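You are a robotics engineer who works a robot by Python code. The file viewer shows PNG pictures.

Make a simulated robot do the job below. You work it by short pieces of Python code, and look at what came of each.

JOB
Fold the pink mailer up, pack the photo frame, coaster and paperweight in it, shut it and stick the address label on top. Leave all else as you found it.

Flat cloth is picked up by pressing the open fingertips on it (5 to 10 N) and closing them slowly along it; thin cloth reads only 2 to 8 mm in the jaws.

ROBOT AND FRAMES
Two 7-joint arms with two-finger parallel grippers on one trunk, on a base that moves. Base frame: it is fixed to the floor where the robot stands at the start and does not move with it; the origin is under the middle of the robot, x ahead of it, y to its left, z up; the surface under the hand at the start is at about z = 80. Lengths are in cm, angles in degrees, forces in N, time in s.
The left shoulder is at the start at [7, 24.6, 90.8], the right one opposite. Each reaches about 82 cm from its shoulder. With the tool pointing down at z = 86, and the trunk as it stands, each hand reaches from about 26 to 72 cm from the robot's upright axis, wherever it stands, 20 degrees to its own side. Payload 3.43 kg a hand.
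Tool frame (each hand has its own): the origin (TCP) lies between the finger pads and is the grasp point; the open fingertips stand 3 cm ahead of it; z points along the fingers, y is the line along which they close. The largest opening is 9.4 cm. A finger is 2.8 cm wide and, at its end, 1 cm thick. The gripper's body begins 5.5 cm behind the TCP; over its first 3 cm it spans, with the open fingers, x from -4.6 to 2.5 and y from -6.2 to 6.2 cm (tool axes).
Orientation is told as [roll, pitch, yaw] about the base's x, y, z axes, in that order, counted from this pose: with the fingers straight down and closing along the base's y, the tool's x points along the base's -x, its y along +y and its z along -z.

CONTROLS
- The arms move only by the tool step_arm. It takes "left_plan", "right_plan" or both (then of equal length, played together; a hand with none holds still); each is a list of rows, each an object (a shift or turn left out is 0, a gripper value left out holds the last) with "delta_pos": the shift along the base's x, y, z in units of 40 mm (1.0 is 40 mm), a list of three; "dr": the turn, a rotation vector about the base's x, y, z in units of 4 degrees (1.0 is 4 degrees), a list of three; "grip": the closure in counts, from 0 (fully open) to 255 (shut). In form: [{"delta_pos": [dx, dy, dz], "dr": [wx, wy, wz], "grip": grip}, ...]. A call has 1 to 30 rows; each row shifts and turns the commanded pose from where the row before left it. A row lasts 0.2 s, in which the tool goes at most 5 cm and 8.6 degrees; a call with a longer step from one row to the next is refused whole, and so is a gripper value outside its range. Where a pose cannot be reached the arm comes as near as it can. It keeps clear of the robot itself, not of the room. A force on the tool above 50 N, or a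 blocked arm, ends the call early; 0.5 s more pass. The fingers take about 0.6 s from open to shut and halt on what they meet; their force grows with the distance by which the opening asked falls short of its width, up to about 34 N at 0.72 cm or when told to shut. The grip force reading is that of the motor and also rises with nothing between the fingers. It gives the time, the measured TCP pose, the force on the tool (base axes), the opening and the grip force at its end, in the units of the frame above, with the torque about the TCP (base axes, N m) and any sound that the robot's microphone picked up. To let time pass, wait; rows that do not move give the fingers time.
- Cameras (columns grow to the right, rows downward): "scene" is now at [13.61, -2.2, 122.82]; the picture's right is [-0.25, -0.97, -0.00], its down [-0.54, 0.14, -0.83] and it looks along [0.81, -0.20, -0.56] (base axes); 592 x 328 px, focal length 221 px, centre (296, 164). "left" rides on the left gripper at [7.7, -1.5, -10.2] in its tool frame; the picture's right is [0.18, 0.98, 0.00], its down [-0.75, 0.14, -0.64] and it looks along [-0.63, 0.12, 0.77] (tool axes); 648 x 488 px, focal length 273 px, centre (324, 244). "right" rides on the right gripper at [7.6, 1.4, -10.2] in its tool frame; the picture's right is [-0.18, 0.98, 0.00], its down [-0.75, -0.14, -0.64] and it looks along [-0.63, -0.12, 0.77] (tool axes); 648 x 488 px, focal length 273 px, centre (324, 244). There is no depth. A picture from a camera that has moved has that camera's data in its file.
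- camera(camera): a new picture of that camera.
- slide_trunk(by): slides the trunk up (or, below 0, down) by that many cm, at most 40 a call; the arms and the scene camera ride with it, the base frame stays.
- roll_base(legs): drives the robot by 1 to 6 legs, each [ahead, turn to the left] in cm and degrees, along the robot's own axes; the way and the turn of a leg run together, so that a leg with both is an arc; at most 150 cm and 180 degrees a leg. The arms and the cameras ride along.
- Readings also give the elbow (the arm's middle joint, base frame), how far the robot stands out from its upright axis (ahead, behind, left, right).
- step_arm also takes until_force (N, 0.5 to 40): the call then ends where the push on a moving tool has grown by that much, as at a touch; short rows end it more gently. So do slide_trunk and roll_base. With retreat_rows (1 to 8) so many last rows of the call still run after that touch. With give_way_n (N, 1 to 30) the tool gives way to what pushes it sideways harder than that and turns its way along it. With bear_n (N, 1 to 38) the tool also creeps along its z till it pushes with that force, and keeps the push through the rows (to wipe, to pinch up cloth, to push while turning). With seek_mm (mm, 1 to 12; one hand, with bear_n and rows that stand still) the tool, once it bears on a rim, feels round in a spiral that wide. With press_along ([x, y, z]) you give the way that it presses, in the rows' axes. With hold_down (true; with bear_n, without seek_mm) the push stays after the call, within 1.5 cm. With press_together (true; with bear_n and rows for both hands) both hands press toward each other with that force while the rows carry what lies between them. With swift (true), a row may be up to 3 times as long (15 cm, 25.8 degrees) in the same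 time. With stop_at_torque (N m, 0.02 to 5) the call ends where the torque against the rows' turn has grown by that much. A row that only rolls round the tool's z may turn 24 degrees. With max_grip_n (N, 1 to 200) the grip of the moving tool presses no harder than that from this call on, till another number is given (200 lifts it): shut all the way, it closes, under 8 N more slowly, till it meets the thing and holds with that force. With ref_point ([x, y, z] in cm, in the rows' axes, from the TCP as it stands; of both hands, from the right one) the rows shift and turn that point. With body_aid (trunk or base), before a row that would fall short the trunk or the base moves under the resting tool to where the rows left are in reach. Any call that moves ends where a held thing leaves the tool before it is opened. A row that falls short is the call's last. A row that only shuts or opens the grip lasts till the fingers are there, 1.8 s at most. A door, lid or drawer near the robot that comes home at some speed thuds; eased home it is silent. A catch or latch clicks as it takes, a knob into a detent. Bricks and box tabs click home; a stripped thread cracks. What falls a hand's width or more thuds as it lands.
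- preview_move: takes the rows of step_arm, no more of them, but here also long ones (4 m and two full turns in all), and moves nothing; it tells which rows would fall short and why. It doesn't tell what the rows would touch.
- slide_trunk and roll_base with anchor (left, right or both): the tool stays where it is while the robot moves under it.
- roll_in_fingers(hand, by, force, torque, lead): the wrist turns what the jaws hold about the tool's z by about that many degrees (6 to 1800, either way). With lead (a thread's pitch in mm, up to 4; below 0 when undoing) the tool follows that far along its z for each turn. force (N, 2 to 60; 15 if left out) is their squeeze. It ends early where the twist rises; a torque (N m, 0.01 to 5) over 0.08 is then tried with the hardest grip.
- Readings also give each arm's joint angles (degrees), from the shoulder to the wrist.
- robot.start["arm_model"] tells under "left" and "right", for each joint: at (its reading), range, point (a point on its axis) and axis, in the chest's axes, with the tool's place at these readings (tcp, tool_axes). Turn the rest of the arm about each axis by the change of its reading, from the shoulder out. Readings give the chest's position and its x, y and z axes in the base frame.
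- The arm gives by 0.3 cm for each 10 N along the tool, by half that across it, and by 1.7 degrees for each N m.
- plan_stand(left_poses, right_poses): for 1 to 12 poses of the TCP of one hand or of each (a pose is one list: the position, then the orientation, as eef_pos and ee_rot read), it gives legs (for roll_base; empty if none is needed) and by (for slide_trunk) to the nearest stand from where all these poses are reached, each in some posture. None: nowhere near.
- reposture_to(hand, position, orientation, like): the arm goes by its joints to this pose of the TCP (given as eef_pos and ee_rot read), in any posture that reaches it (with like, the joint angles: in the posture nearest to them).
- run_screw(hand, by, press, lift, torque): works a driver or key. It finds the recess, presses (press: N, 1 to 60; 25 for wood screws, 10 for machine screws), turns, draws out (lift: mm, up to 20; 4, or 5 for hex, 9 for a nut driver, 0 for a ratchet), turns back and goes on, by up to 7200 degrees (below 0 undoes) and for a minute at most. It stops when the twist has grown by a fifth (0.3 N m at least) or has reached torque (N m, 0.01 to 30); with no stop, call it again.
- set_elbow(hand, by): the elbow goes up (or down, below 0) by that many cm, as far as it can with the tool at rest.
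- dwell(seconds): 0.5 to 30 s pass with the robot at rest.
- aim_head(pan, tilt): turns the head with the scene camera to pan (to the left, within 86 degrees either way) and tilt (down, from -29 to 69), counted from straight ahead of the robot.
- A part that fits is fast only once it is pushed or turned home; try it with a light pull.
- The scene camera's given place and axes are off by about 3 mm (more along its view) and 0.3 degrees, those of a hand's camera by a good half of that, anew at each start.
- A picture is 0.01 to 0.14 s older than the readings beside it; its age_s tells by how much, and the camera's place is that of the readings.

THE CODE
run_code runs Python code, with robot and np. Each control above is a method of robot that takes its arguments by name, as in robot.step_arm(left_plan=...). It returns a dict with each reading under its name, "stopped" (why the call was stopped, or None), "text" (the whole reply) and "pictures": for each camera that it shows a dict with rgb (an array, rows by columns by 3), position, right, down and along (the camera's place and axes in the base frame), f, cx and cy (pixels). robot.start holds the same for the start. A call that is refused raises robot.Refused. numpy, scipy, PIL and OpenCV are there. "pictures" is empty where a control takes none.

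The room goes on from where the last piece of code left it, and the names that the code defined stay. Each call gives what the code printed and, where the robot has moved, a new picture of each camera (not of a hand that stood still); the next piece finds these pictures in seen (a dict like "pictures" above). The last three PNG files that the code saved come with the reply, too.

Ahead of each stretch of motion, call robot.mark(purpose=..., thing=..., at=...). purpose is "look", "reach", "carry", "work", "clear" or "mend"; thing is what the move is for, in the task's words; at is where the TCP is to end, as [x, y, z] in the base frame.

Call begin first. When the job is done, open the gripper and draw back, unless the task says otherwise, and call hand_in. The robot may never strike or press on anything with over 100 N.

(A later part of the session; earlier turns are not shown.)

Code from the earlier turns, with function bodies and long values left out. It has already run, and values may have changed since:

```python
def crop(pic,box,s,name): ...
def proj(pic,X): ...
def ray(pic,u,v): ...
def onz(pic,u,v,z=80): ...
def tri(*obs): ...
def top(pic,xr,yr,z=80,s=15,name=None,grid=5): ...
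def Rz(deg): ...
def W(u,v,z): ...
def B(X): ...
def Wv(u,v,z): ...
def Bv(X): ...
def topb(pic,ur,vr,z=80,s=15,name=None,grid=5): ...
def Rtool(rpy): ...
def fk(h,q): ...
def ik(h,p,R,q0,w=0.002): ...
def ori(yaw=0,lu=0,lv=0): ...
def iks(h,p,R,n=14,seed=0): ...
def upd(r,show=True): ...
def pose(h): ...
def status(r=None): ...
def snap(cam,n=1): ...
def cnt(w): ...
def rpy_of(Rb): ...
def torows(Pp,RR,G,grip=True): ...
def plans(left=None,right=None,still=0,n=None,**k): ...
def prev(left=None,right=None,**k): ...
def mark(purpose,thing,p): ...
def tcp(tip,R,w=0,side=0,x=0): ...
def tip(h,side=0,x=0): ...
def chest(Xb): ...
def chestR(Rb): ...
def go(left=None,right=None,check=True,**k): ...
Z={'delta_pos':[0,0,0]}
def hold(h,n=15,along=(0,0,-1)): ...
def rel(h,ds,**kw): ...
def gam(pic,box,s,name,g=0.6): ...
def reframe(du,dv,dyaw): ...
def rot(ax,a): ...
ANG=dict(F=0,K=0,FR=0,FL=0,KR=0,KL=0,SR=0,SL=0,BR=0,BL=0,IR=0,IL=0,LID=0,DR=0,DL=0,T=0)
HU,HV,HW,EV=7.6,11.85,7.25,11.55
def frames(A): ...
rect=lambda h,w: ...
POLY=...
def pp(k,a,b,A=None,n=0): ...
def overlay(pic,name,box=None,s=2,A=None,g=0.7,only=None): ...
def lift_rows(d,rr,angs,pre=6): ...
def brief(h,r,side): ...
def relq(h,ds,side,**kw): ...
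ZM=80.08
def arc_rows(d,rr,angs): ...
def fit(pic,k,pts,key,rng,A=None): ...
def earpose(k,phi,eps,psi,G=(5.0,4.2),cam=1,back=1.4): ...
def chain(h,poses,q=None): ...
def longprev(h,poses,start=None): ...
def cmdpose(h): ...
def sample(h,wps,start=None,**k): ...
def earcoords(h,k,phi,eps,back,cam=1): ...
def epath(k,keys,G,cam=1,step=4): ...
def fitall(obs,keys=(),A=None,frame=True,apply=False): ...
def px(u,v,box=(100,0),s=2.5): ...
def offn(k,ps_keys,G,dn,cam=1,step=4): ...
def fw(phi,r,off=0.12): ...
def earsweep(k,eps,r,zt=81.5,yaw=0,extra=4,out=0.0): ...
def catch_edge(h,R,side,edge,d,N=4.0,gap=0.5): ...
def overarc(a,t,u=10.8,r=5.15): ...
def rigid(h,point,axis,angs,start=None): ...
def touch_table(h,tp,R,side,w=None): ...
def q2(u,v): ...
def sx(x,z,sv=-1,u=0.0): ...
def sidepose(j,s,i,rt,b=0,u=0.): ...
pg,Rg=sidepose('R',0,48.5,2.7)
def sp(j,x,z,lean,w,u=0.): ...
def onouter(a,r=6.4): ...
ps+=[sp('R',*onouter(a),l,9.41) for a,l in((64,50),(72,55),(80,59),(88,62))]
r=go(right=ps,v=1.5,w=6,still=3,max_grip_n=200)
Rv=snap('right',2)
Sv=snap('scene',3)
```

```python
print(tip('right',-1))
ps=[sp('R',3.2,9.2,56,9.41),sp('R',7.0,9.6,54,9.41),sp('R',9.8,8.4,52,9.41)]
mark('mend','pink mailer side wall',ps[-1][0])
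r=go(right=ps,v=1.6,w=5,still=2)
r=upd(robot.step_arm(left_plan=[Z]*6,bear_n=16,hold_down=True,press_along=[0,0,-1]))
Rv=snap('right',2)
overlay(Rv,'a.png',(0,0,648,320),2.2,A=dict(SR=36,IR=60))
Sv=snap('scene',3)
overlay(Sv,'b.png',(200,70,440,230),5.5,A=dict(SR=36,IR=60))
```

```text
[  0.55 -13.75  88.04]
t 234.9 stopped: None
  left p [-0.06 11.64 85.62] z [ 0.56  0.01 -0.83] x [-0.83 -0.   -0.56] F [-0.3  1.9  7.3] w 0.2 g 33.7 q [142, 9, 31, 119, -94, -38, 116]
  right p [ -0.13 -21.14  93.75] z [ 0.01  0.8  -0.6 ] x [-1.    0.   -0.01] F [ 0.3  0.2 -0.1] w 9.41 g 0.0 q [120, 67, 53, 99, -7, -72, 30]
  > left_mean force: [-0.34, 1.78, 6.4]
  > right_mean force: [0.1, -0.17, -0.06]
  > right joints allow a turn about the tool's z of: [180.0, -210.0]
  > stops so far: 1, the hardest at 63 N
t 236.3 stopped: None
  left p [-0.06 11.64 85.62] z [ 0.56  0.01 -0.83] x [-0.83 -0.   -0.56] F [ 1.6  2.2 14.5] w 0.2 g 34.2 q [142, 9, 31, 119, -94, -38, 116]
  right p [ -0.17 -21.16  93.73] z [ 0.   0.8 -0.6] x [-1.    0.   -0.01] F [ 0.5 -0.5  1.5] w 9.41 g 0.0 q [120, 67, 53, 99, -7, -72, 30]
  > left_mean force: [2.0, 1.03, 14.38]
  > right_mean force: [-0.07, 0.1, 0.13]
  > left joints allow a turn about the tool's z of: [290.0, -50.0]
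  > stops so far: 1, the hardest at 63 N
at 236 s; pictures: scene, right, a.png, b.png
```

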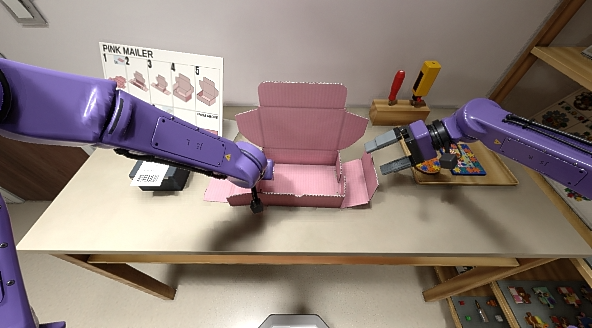

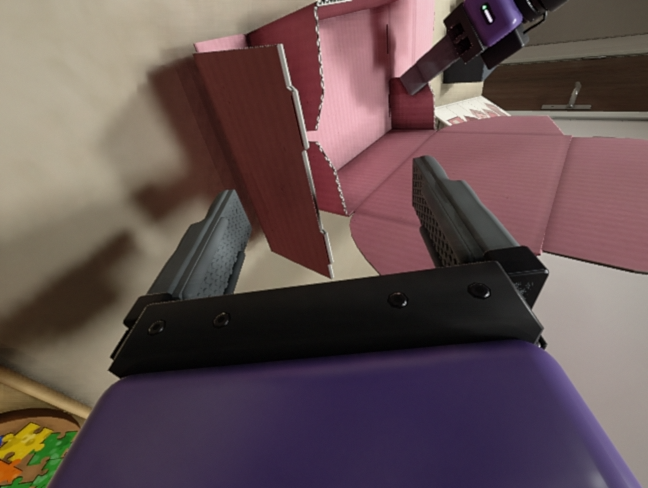

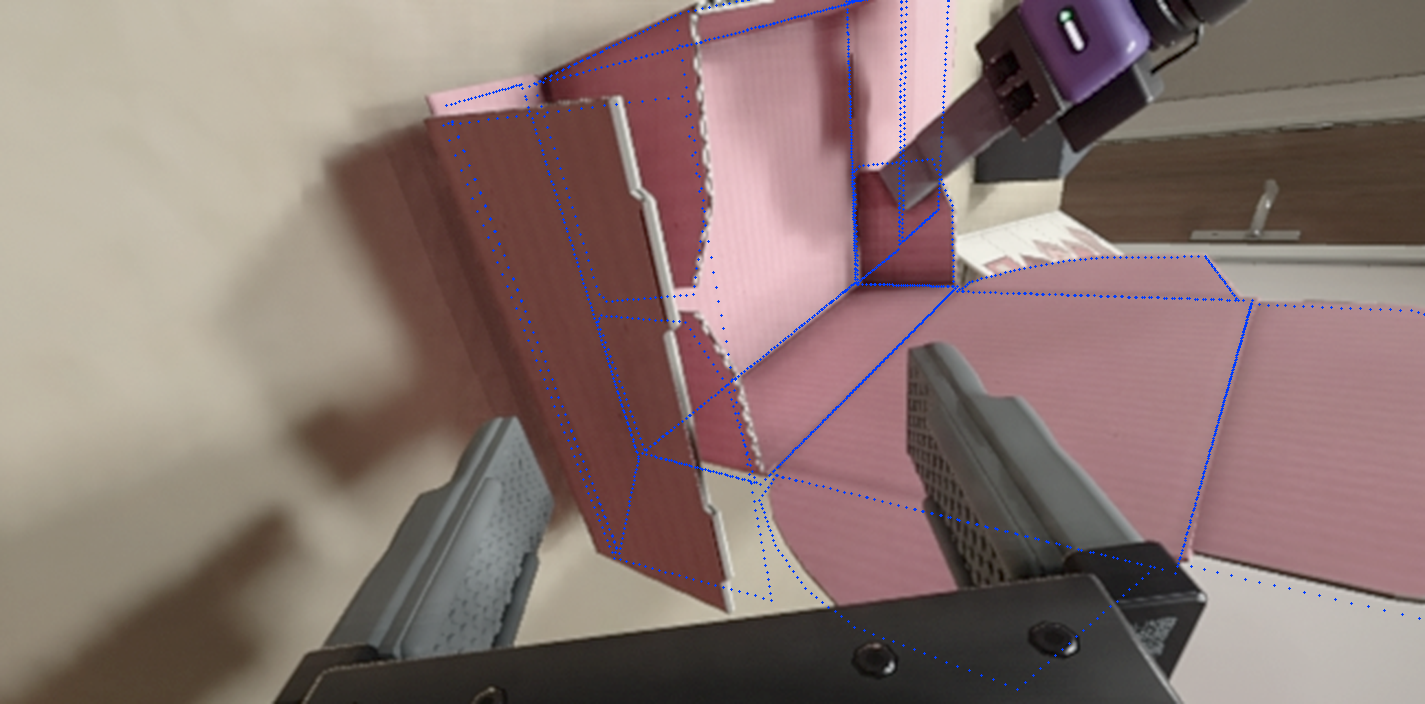

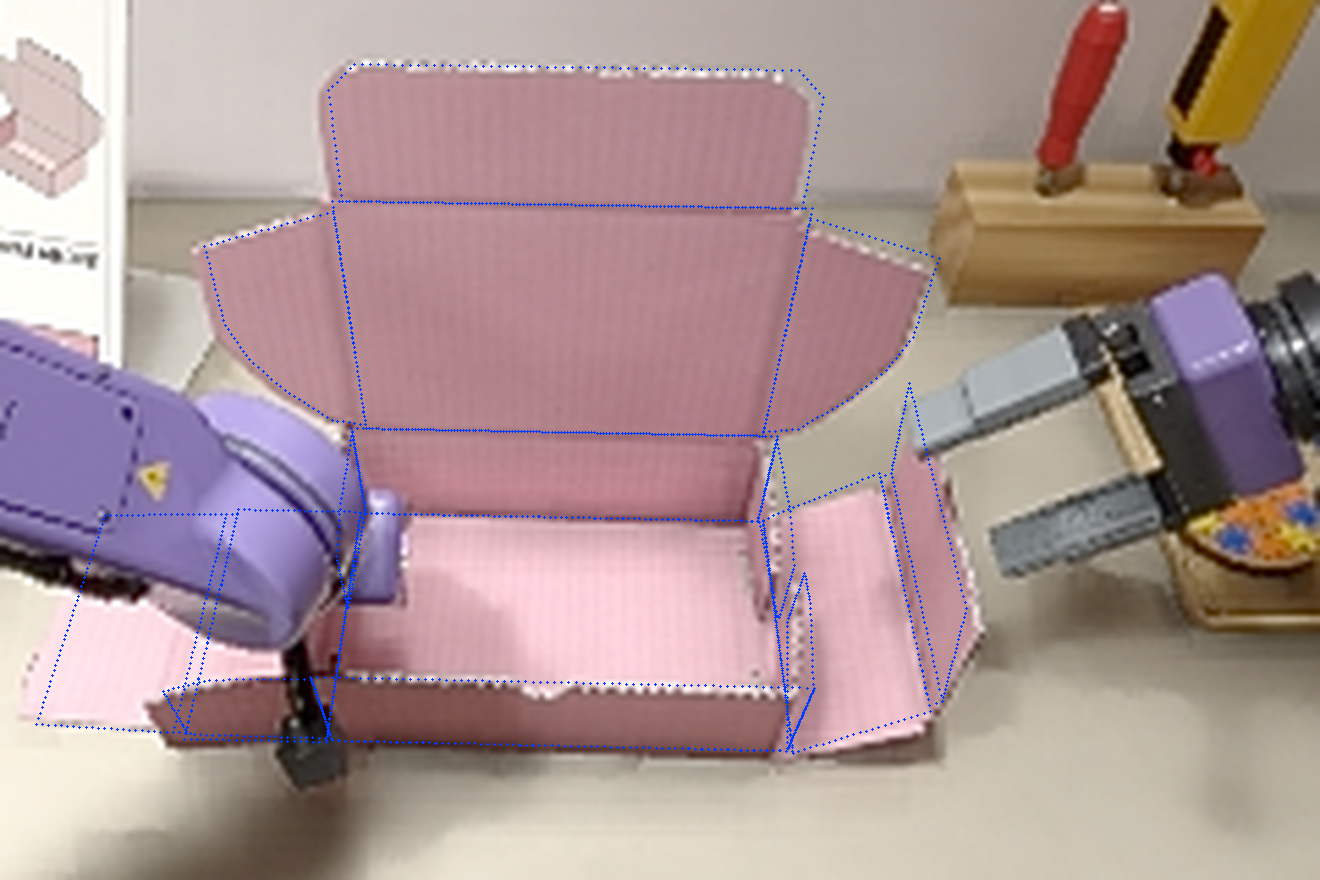

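```python
obs=[(Rv,'SR',7.25,-7.7,*q2(427,95)),(Rv,'IR',7.15,-7.05,*q2(617,99)),(Rv,'IR',7.15,7.05,*q2(729,610)),(Rv,'IR',0,7.35,*q2(597,550)),(Rv,'IR',0,-7.35,*q2(425,120)),(Rv,'F',0,-11.55,*q2(541,77)),(Rv,'F',7.25,-11.55,*q2(696,8)),(Rv,'K',7.3,-11.55,*q2(765,472)),(Rv,'K',7.3,11.55,*q2(957,287)),(Rv,'K',0,11.55,*q2(857,283)),(Rv,'FR',7.3,5.4,*q2(696,286)),(Rv,'KR',7.3,5.4,*q2(698,313))]
x=fitall(obs,['SR','BR','IR','F','K','FR','KR'],dict(SR=25,BR=0,IR=60))
```

```text
du,dv,dyaw [ 0.01  0.56 -0.72] {'SR': np.float64(27.9), 'BR': np.float64(8.3), 'IR': np.float64(51.4), 'F': np.float64(84.3), 'K': np.float64(90.9), 'FR': np.float64(83.2), 'KR': np.float64(88.4)} res [ 0.4  1.6 -1.  -0.7  1.3 -0.4 -0.1 -0.4 -0.1 -1.2  0.4  0.4 -0.4 -0.3  0.6  1.8  1.3 -0.2  0.1  0.3  0.3  0.9 -0.6 -0.9]
at 236 s; pictures: none, as the robot has not moved
```

```python
reframe(0.0,0.47,-0.7);ANG.update(SR=28,BR=5,IR=55,F=84.3,K=90.9,FR=83.5,KR=88)
ps=[sp('R',9.6,5.5,62,9.41),sp('R',8.6,3.3,67,9.41),sp('R',6.3,2.5,67,9.41)]
mark('mend','pink mailer side wall',ps[-1][0])
r=go(right=ps,v=1.8,w=6,show=False)
ps=[sp('R',*onouter(a,6.3),l,9.41) for a,l in((28,67),(36,66),(44,65),(52,64),(60,63),(68,62),(76,61),(82,60),(87,60))]
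mark('work','pink mailer side wall',ps[-1][0])
r=go(right=ps,v=0.9,w=5,still=3,until_force=10);print(r['right_torque'],tip('right',-1))
Rv=snap('right',2)
overlay(Rv,'a.png',(0,0,648,320),2.2,A=dict(SR=87))
Sv=snap('scene',3)
overlay(Sv,'b.png',(280,100,440,230),7,A=dict(SR=87))
```

```text
t 241.6 stopped: None
  left p [-0.21 11.17 85.61] z [ 0.56  0.02 -0.83] x [-0.83 -0.01 -0.56] F [ 1.3  2.9 16.8] w 0.2 g 34.1 q [142, 9, 31, 119, -94, -38, 116]
  right p [  0.03 -12.79  91.95] z [ 0.    0.86 -0.5 ] x [-1.  0.  0.] F [-0.4 -3.9 -1.2] w 9.41 g 0.1 q [114, 59, 55, 103, -4, -54, 21]
  > left_mean force: [2.52, 2.52, 16.38]
  > right_mean force: [-0.75, -3.96, -0.95]
  > right joints allow a turn about the tool's z of: [190.0, -220.0]
  > stops so far: 1, the hardest at 63 N
[-0.22, 0.05, -0.03] [  0.03 -12.58  86.37]
at 242 s; pictures: scene, right, a.png, b.png
```

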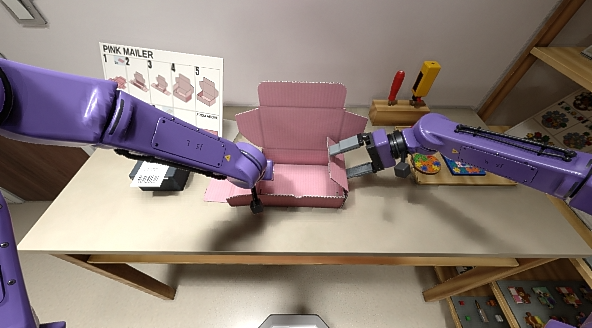

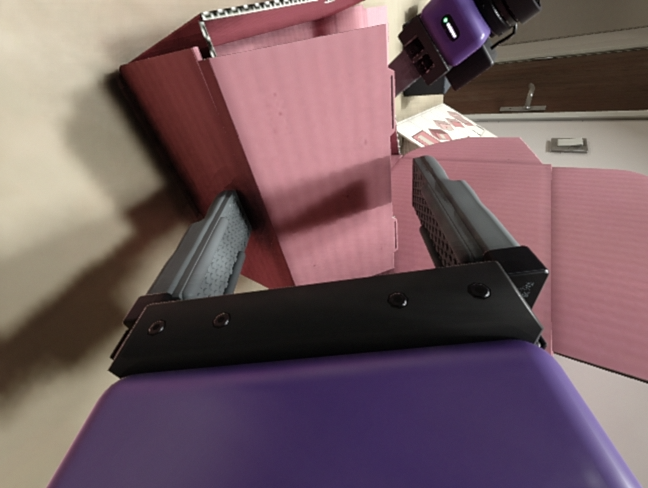

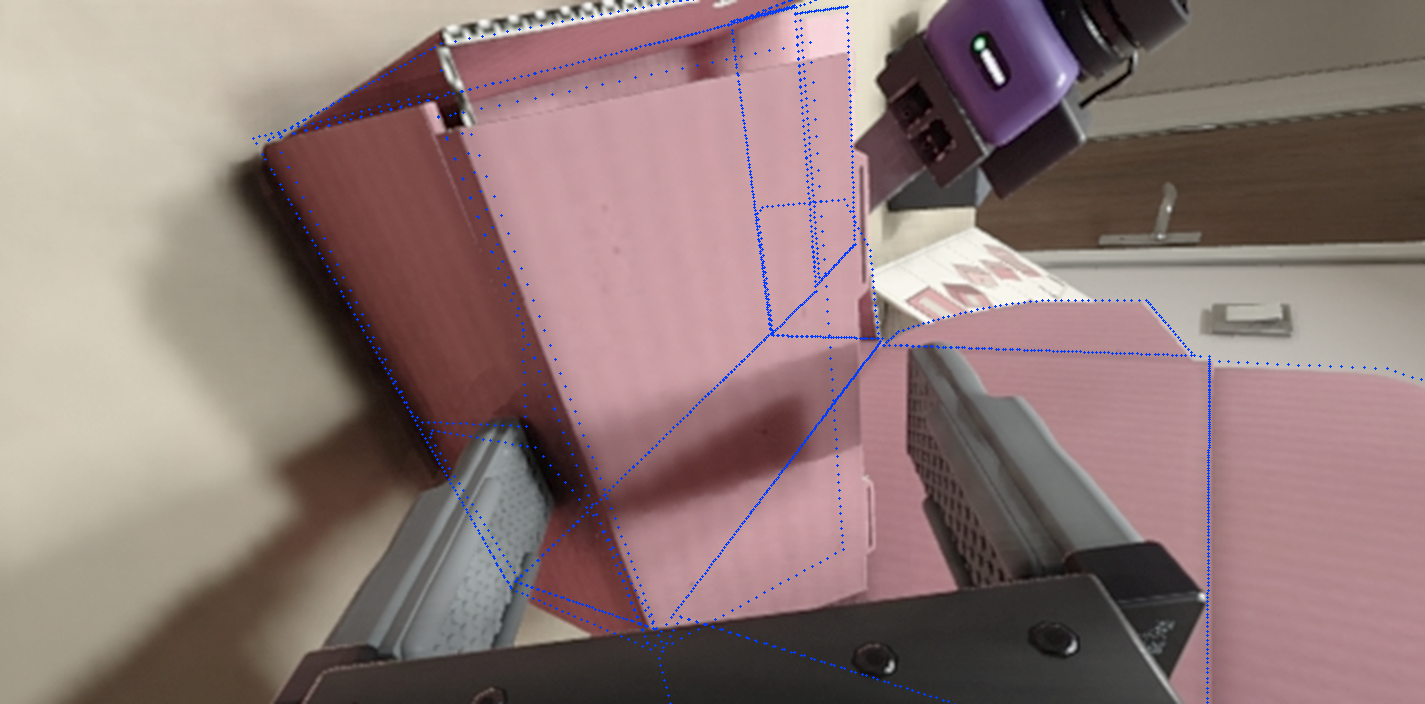

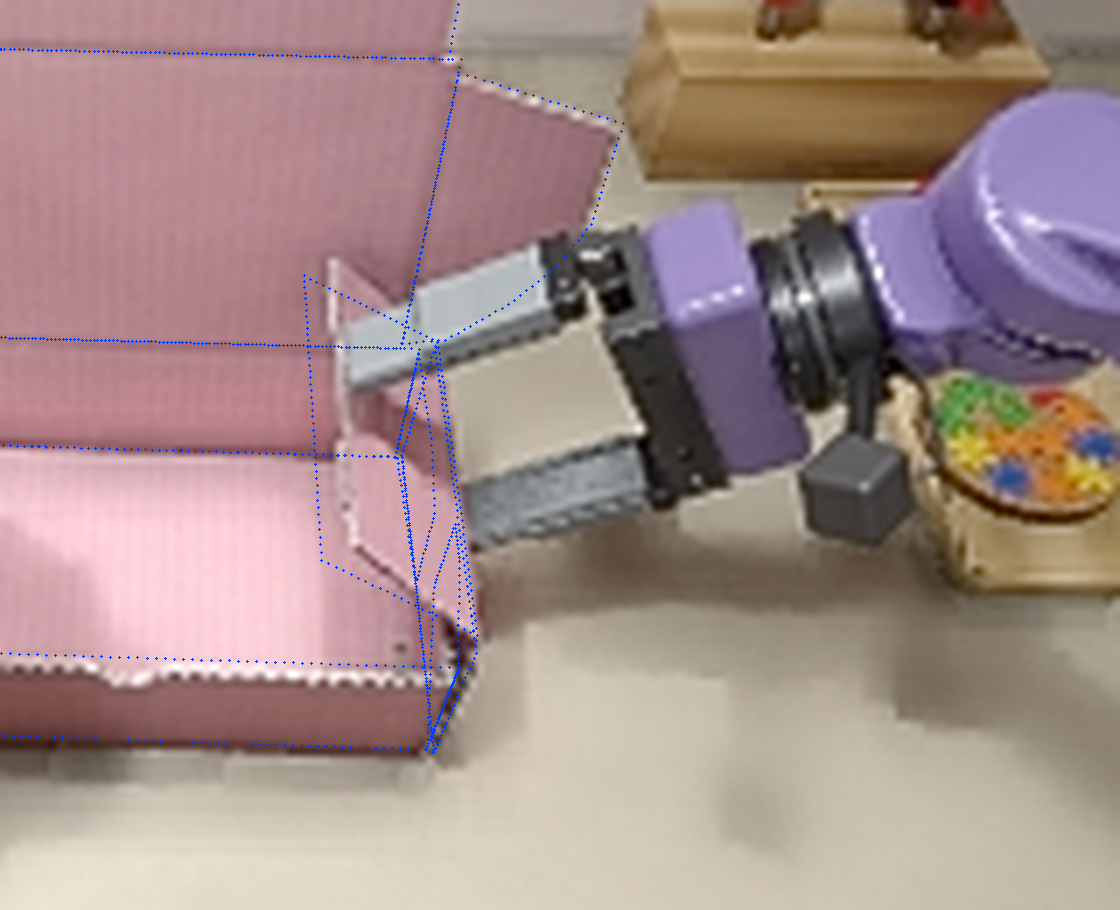

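```python
def two(j,outer,inner,u=0.):
    d=np.array(inner,float)-outer;w=np.hypot(*d);lean=np.degrees(np.arctan2(d[1],-d[0]))
    return sp(j,outer[0],outer[1],lean,w,u)
pathA=[((0.6,6.35),(-3.3,12.4)),((0.55,6.35),(-3.5,11.4)),((0.4,6.35),(-4.3,10.3)),((0.3,6.3),(-4.75,9.0)),((0.25,6.2),(-4.85,7.7)),((0.2,5.6),(-4.65,6.3))]
ps=[two('R',o,i) for o,i in pathA];print([(round(p[2],1)) for p in ps])
mark('work','pink mailer side wall',ps[-1][0])
r=go(right=ps,v=1.0,w=5,still=3,until_force=12);print(r['right_torque'],tip('right',-1),tip('right',1))
Rv=snap('right',2)
overlay(Rv,'a.png',(0,0,648,320),2.2,A=dict(SR=89,BR=10,IR=101))
Sv=snap('scene',3)
overlay(Sv,'b.png',(280,100,440,230),7,A=dict(SR=89,BR=10,IR=101))
```

```text
[np.float64(7.2), np.float64(6.5), np.float64(6.1), np.float64(5.7), np.float64(5.3), np.float64(4.9)]
t 244.8 stopped: stopped in row 13 (right hand): the force on the tool changed by as much as was asked; the commanded pose now lies on the row's line, as far along as the tool got
  left p [-0.2  11.16 85.63] z [ 0.56  0.01 -0.83] x [-0.83 -0.01 -0.56] F [ 2.2  2.5 16.4] w 0.2 g 33.6 q [142, 9, 31, 119, -94, -38, 116]
  right p [ -0.01 -10.29  89.27] z [ 0.    0.19 -0.98] x [-1. -0. -0.] F [-0.4 -1.1  0.5] w 4.96 g 0.7 q [135, 24, 38, 100, -24, -62, 59]
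  > left_mean force: [3.22, 1.44, 17.43]
  > right_mean force: [0.13, -2.96, 4.88]
  > right joints allow a turn about the tool's z of: [160.0, -300.0]
  > stops so far: 1, the hardest at 63 N
  > stopped in row 13 (right hand): the force on the tool changed by as much as was asked; the commanded pose now lies on the row's line, as far along as the tool got
[-0.04, 0.01, -0.02] [  0.01 -12.16  85.86] [-0.01 -7.29 86.79]
at 245 s; pictures: scene, right, a.png, b.png
```

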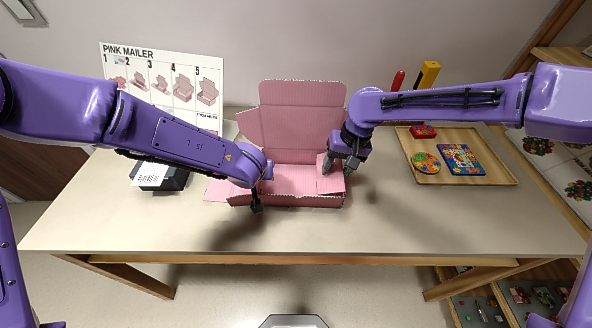

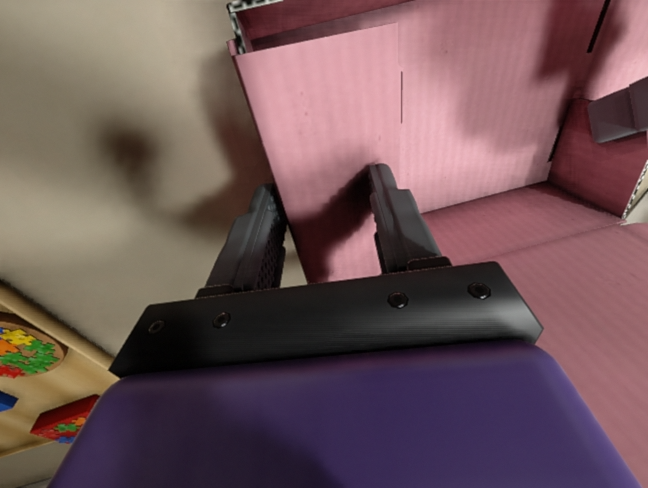

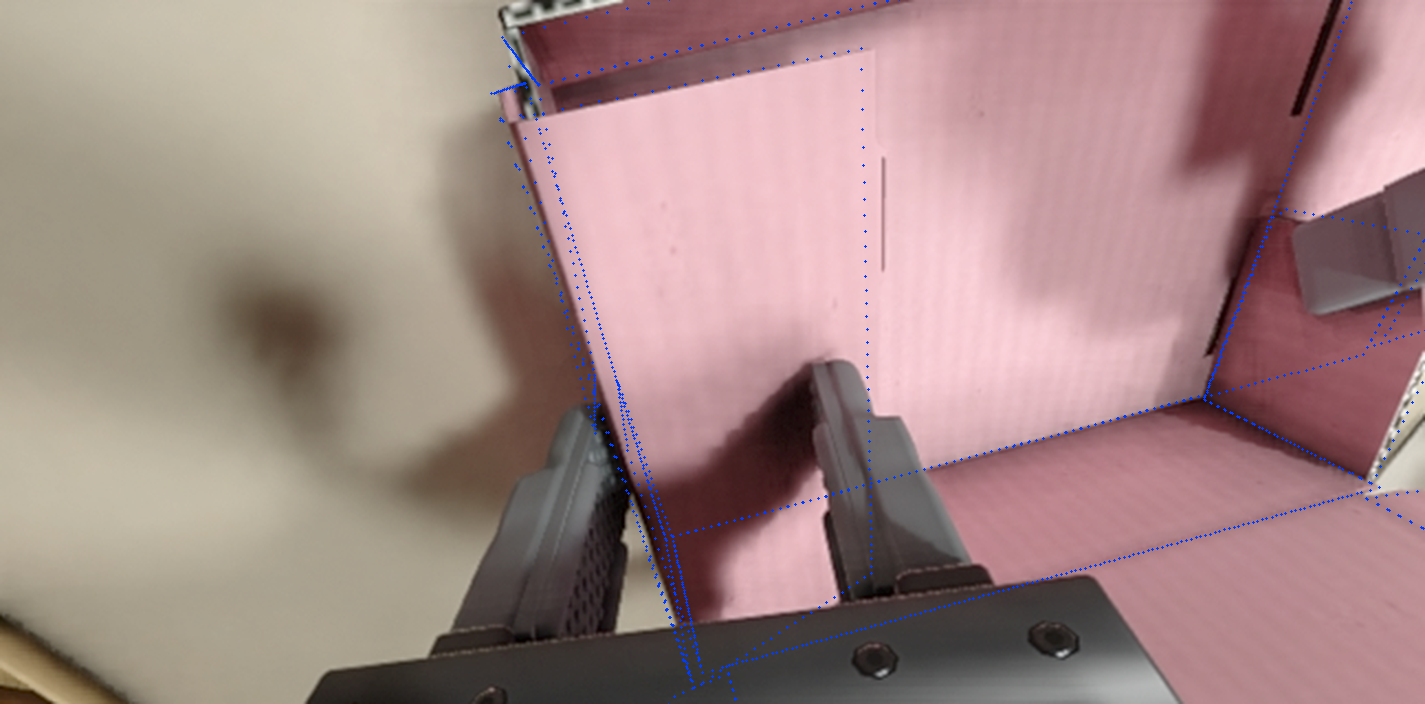

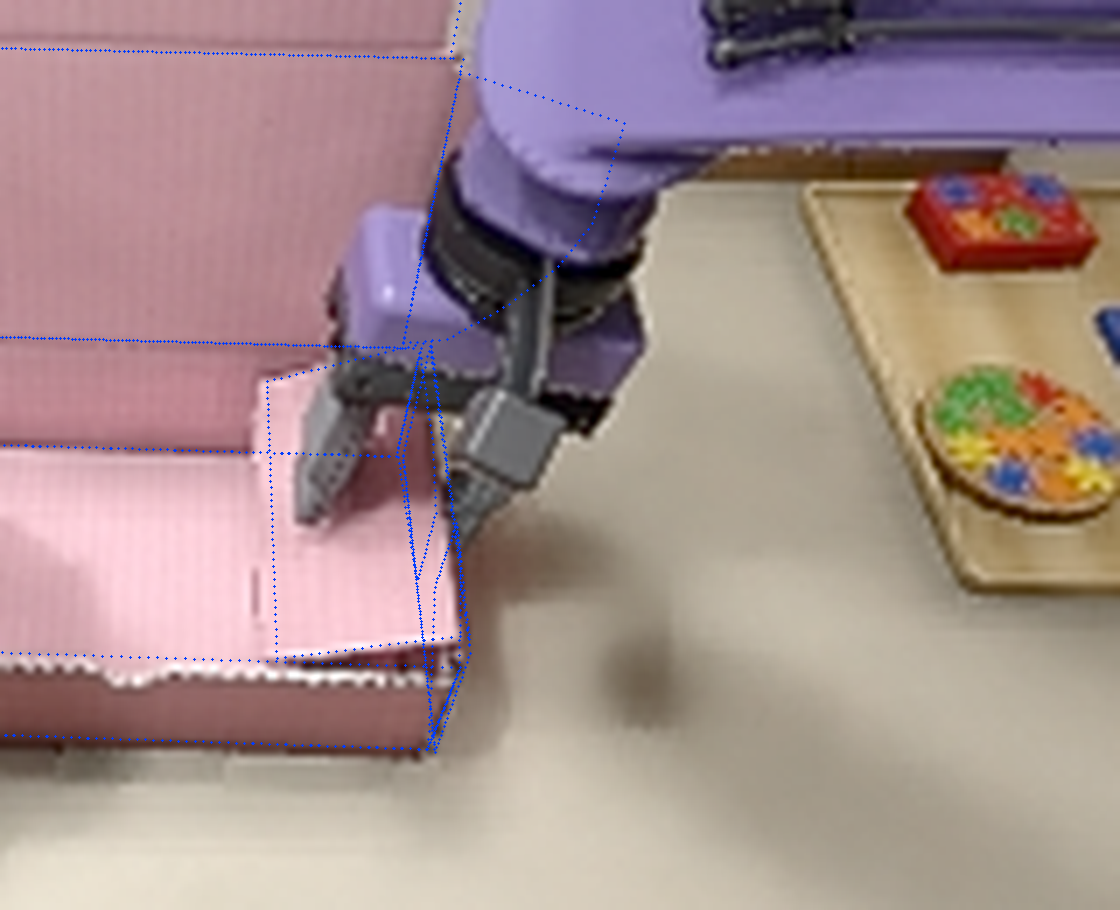

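```python
Lv=snap('left',3)
overlay(Lv,'a.png',(0,60,330,340),4,A=dict(SR=89,BR=10,IR=98),g=0.6)
gam(Sv,(310,135,365,215),14,'b.png',0.9)
gam(Rv,(200,0,330,110),9,'c.png',0.8)
```

```text
at 245 s; pictures: a.png, b.png, c.png
```

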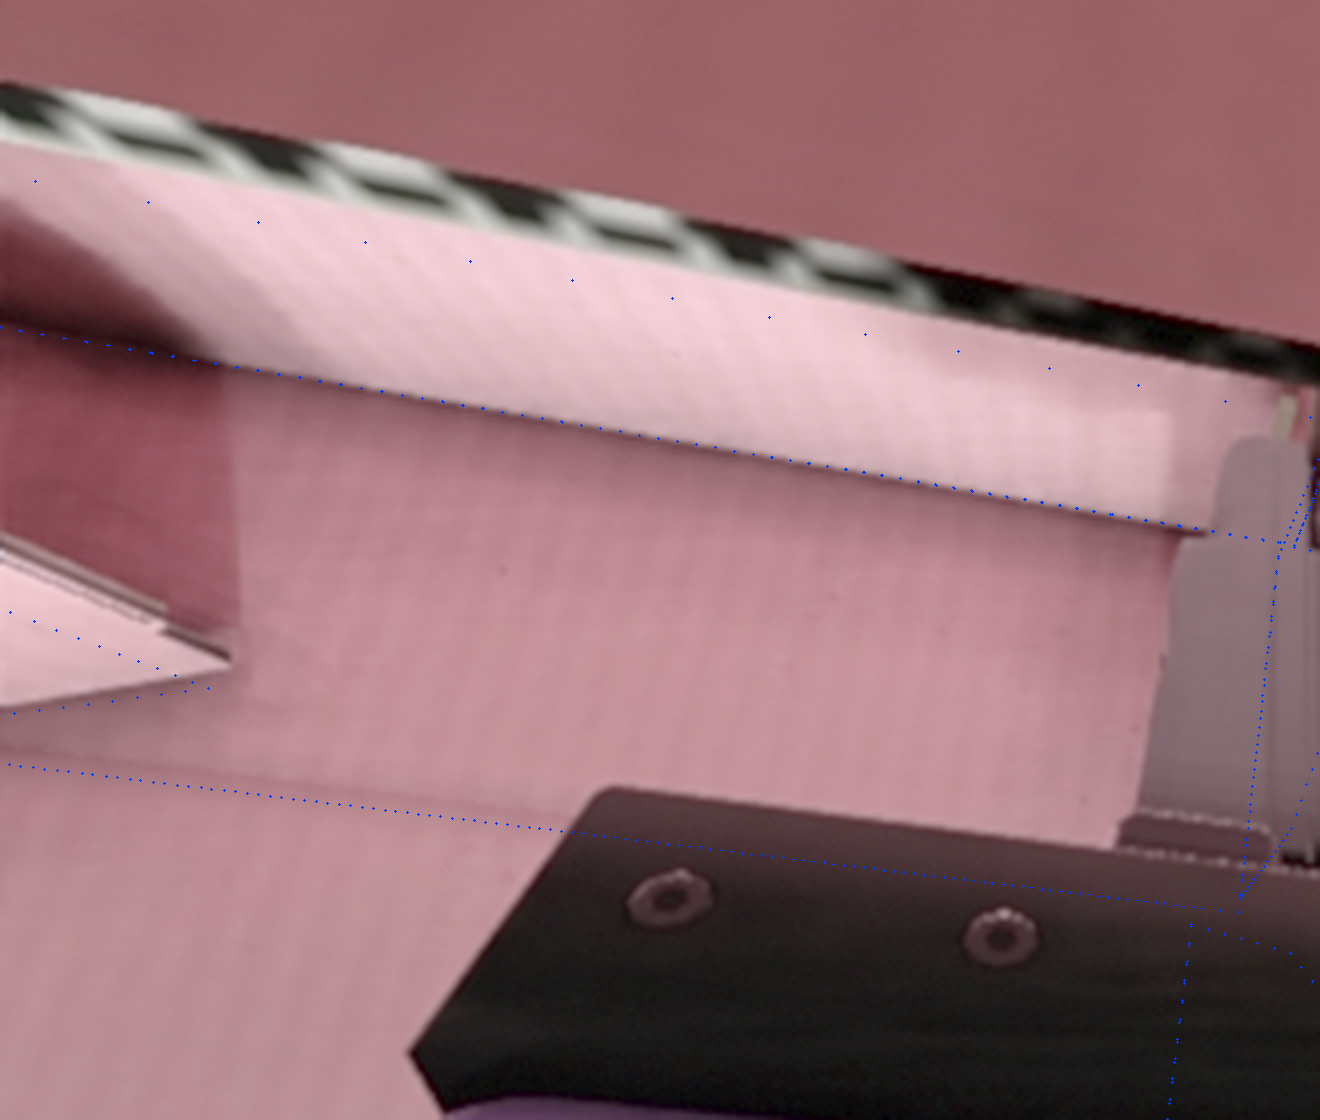

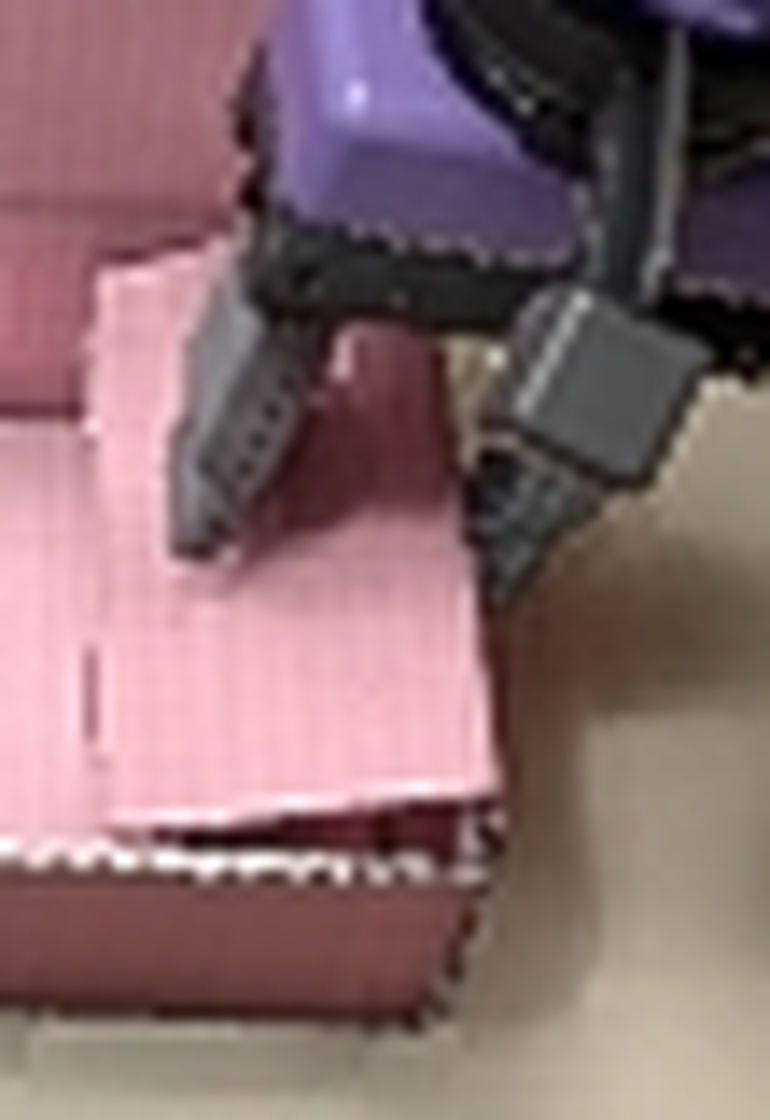

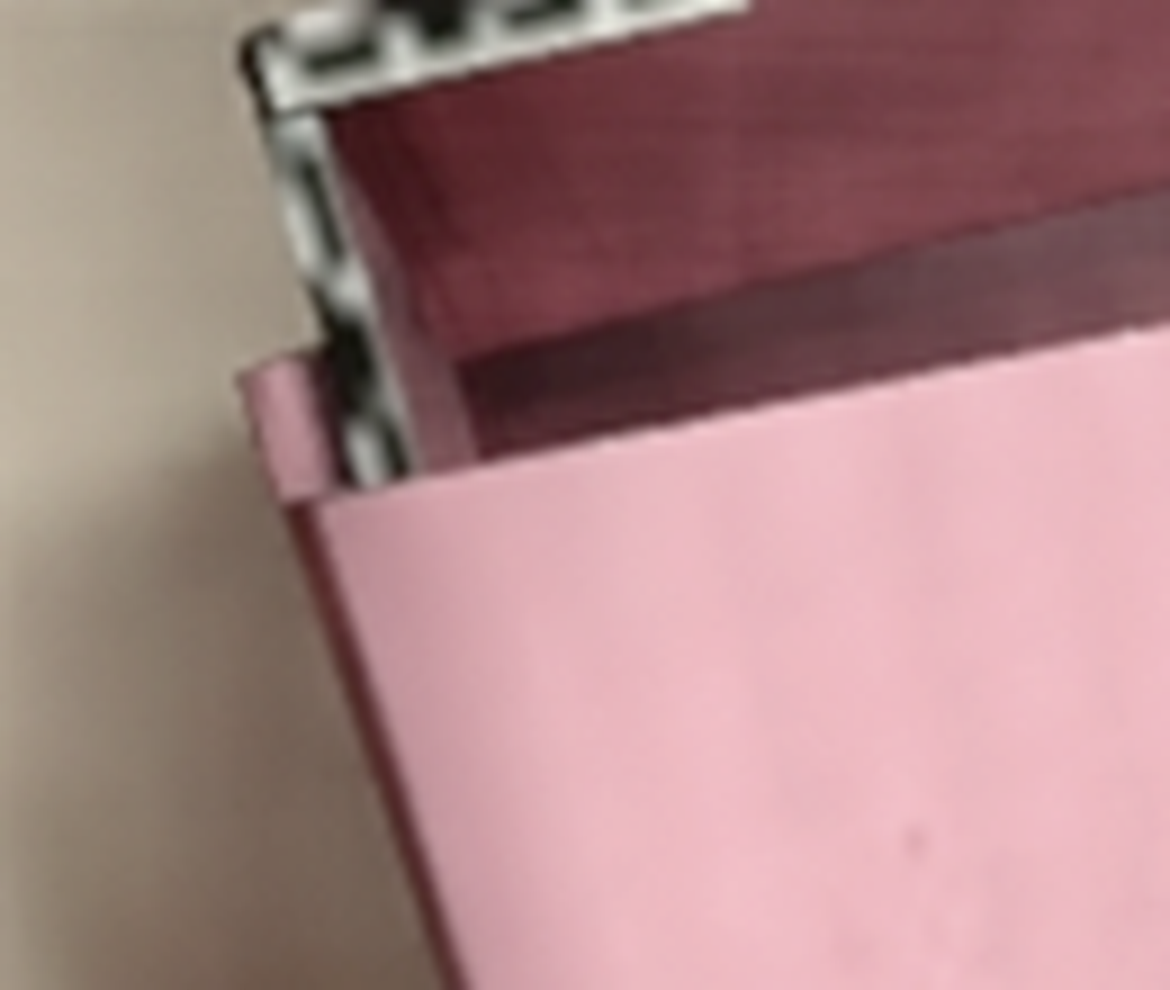

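```python
pathB=[((0.45,5.6),(-4.5,6.2)),((0.48,4.7),(-4.1,5.1)),((0.48,3.7),(-3.4,4.0)),((0.45,3.0),(-2.5,3.2))]
ps=[two('R',o,i) for o,i in pathB]
mark('work','pink mailer side wall',ps[-1][0])
r=go(right=ps,v=0.55,w=3,still=3,until_force=16);print(r['right_torque'],tip('right',-1),tip('right',1))
Rv=snap('right',2)
overlay(Rv,'a.png',(0,0,648,320),2.2,A=dict(SR=88,BR=40,IR=117))
gam(Rv,(220,0,420,200),6,'b.png',0.7)
```

```text
t 247.3 stopped: None
  left p [-0.2  11.22 85.65] z [ 0.56  0.02 -0.83] x [-0.82 -0.01 -0.56] F [ 1.9  2.5 17.2] w 0.2 g 34.0 q [142, 9, 31, 119, -94, -38, 116]
  right p [ -0.02 -10.86  86.27] z [ 0.    0.07 -1.  ] x [-1.  0. -0.] F [0.5 3.5 2.9] w 3.04 g 1.6 q [134, 18, 34, 99, -26, -61, 62]
  > left_mean force: [3.37, 1.19, 16.58]
  > right_mean force: [0.8, 1.12, 6.95]
  > right joints allow a turn about the tool's z of: [150.0, -270.0]
  > stops so far: 1, the hardest at 63 N
[0.13, -0.03, 0.0] [ -0.02 -12.17  83.17] [-0.   -9.14 83.38]
at 247 s; pictures: scene, right, a.png, b.png
```

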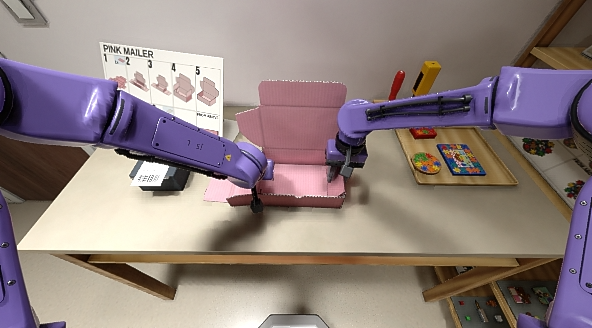

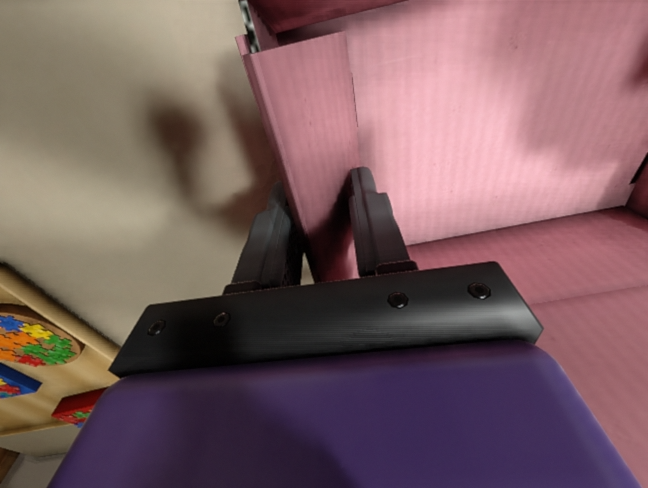

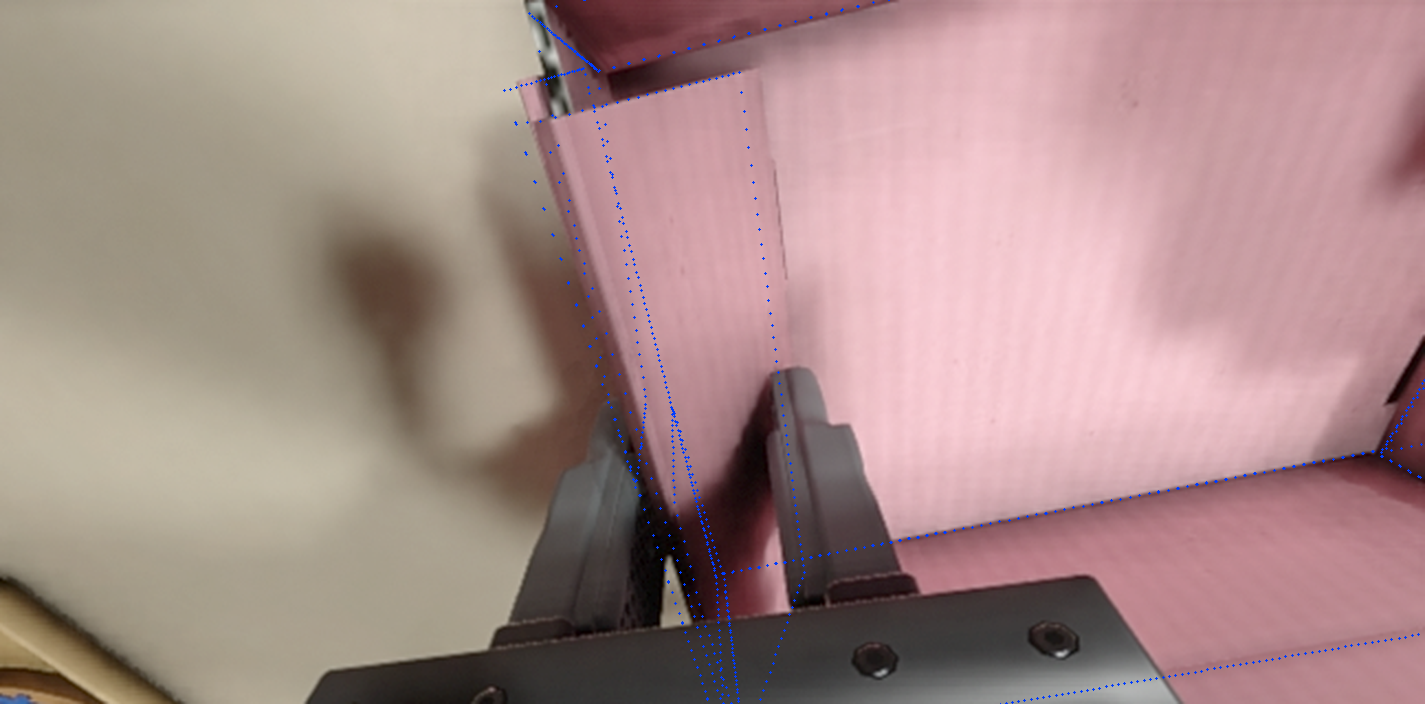

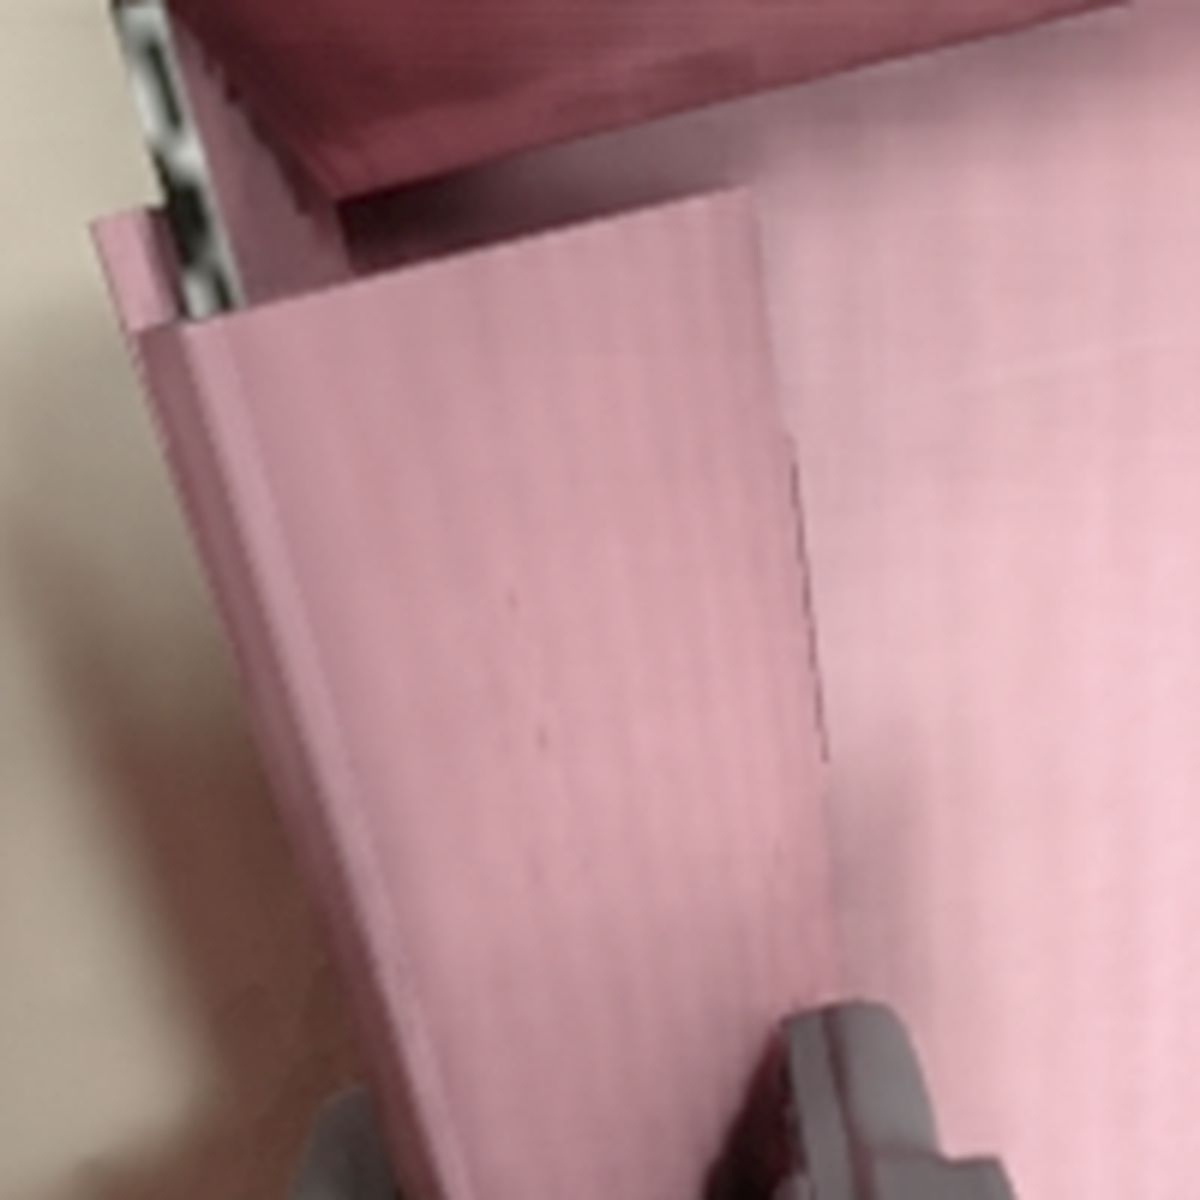

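```python
import inspect
status()
PS=snap('scene',2);PR=snap('right',2);PL=snap('left',2)
crop(PS,(150,60,450,300),3.5,'a.png');crop(PR,(0,0,648,488),1.6,'b.png');crop(PL,(0,0,648,488),1.6,'c.png')
print(HU,HV,HW,EV,ZM)
print(POLY)
```

```text
t 247.3 stopped: None
  left p [-0.2  11.22 85.65] z [ 0.56  0.02 -0.83] x [-0.82 -0.01 -0.56] F [ 1.9  2.5 17.2] w 0.2 g 34.0 q [142, 9, 31, 119, -94, -38, 116]
  right p [ -0.02 -10.86  86.27] z [ 0.    0.07 -1.  ] x [-1.  0. -0.] F [0.5 3.5 2.9] w 3.04 g 1.6 q [134, 18, 34, 99, -26, -61, 62]
  > left_mean force: [3.37, 1.19, 16.58]
  > right_mean force: [0.8, 1.12, 6.95]
  > right joints allow a turn about the tool's z of: [150.0, -270.0]
  > stops so far: 1, the hardest at 63 N
7.6 11.85 7.25 11.55 80.08
{'base': [(-7.6, -11.85), (7.6, -11.85), (7.6, 11.85), (-7.6, 11.85)], 'F': [(0, -11.55), (7.25, -11.55), (7.25, 11.55), (0, 11.55)], 'K': [(0, -11.55), (7.3, -11.55), (7.3, 11.55), (0, 11.55)], 'FR': [(0, 0.3), (7, 0.35), (7.3, 0.7), (7.3, 5.4), (4.8, 6.7), (0, 7.05)], 'FL': [(0, 0.3), (7, 0.35), (7.3, 0.7), (7.3, 5.4), (4.8, 6.7), (0, 7.05)], 'KR': [(0, 0.3), (7, 0.35), (7.3, 0.7), (7.3, 5.4), (4.8, 6.7), (0, 7.05)], 'KL': [(0, 0.3), (7, 0.35), (7.3, 0.7), (7.3, 5.4), (4.8, 6.7), (0, 7.05)], 'SR': [(0, -7.7), (7.25, -7.7), (7.25, 7.7), (0, 7.7)], 'SL': [(0, -7.7), (7.25, -7.7), (7.25, 7.7), (0, 7.7)], 'BR': [(0, -7.35), (0.65, -7.35), (0.65, 7.35), (0, 7.35)], 'BL': [(0, -7.35), (0.65, -7.35), (0.65, 7.35), (0, 7.35)], 'IR': [(0, -7.35), (7.15, -7.05), (7.15, 7.05), (0, 7.35)], 'IL': [(0, -7.35), (7.15, -7.05), (7.15, 7.05), (0, 7.35)], 'LID': [(0, -10.75), (14.85, -10.75), (14.85, 10.75), (0, 10.75)], 'DR': [(0, 0.3), (1.8, 0.6), (4, 2.8), (5.5, 5), (6.3, 7.3), (6.3, 12.2), (0, 14.3)], 'DL': [(0, 0.3), (1.8, 0.6), (4, 2.8),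 (5.5, 5), (6.3, 7.3), (6.3, 12.2), (0, 14.3)], 'T': [(0, -10.3), (5.5, -10.2), (6.7, -9), (6.7, 9), (5.5, 10.2), (0, 10.3)]}
at 247 s; pictures: a.png, b.png, c.png
```

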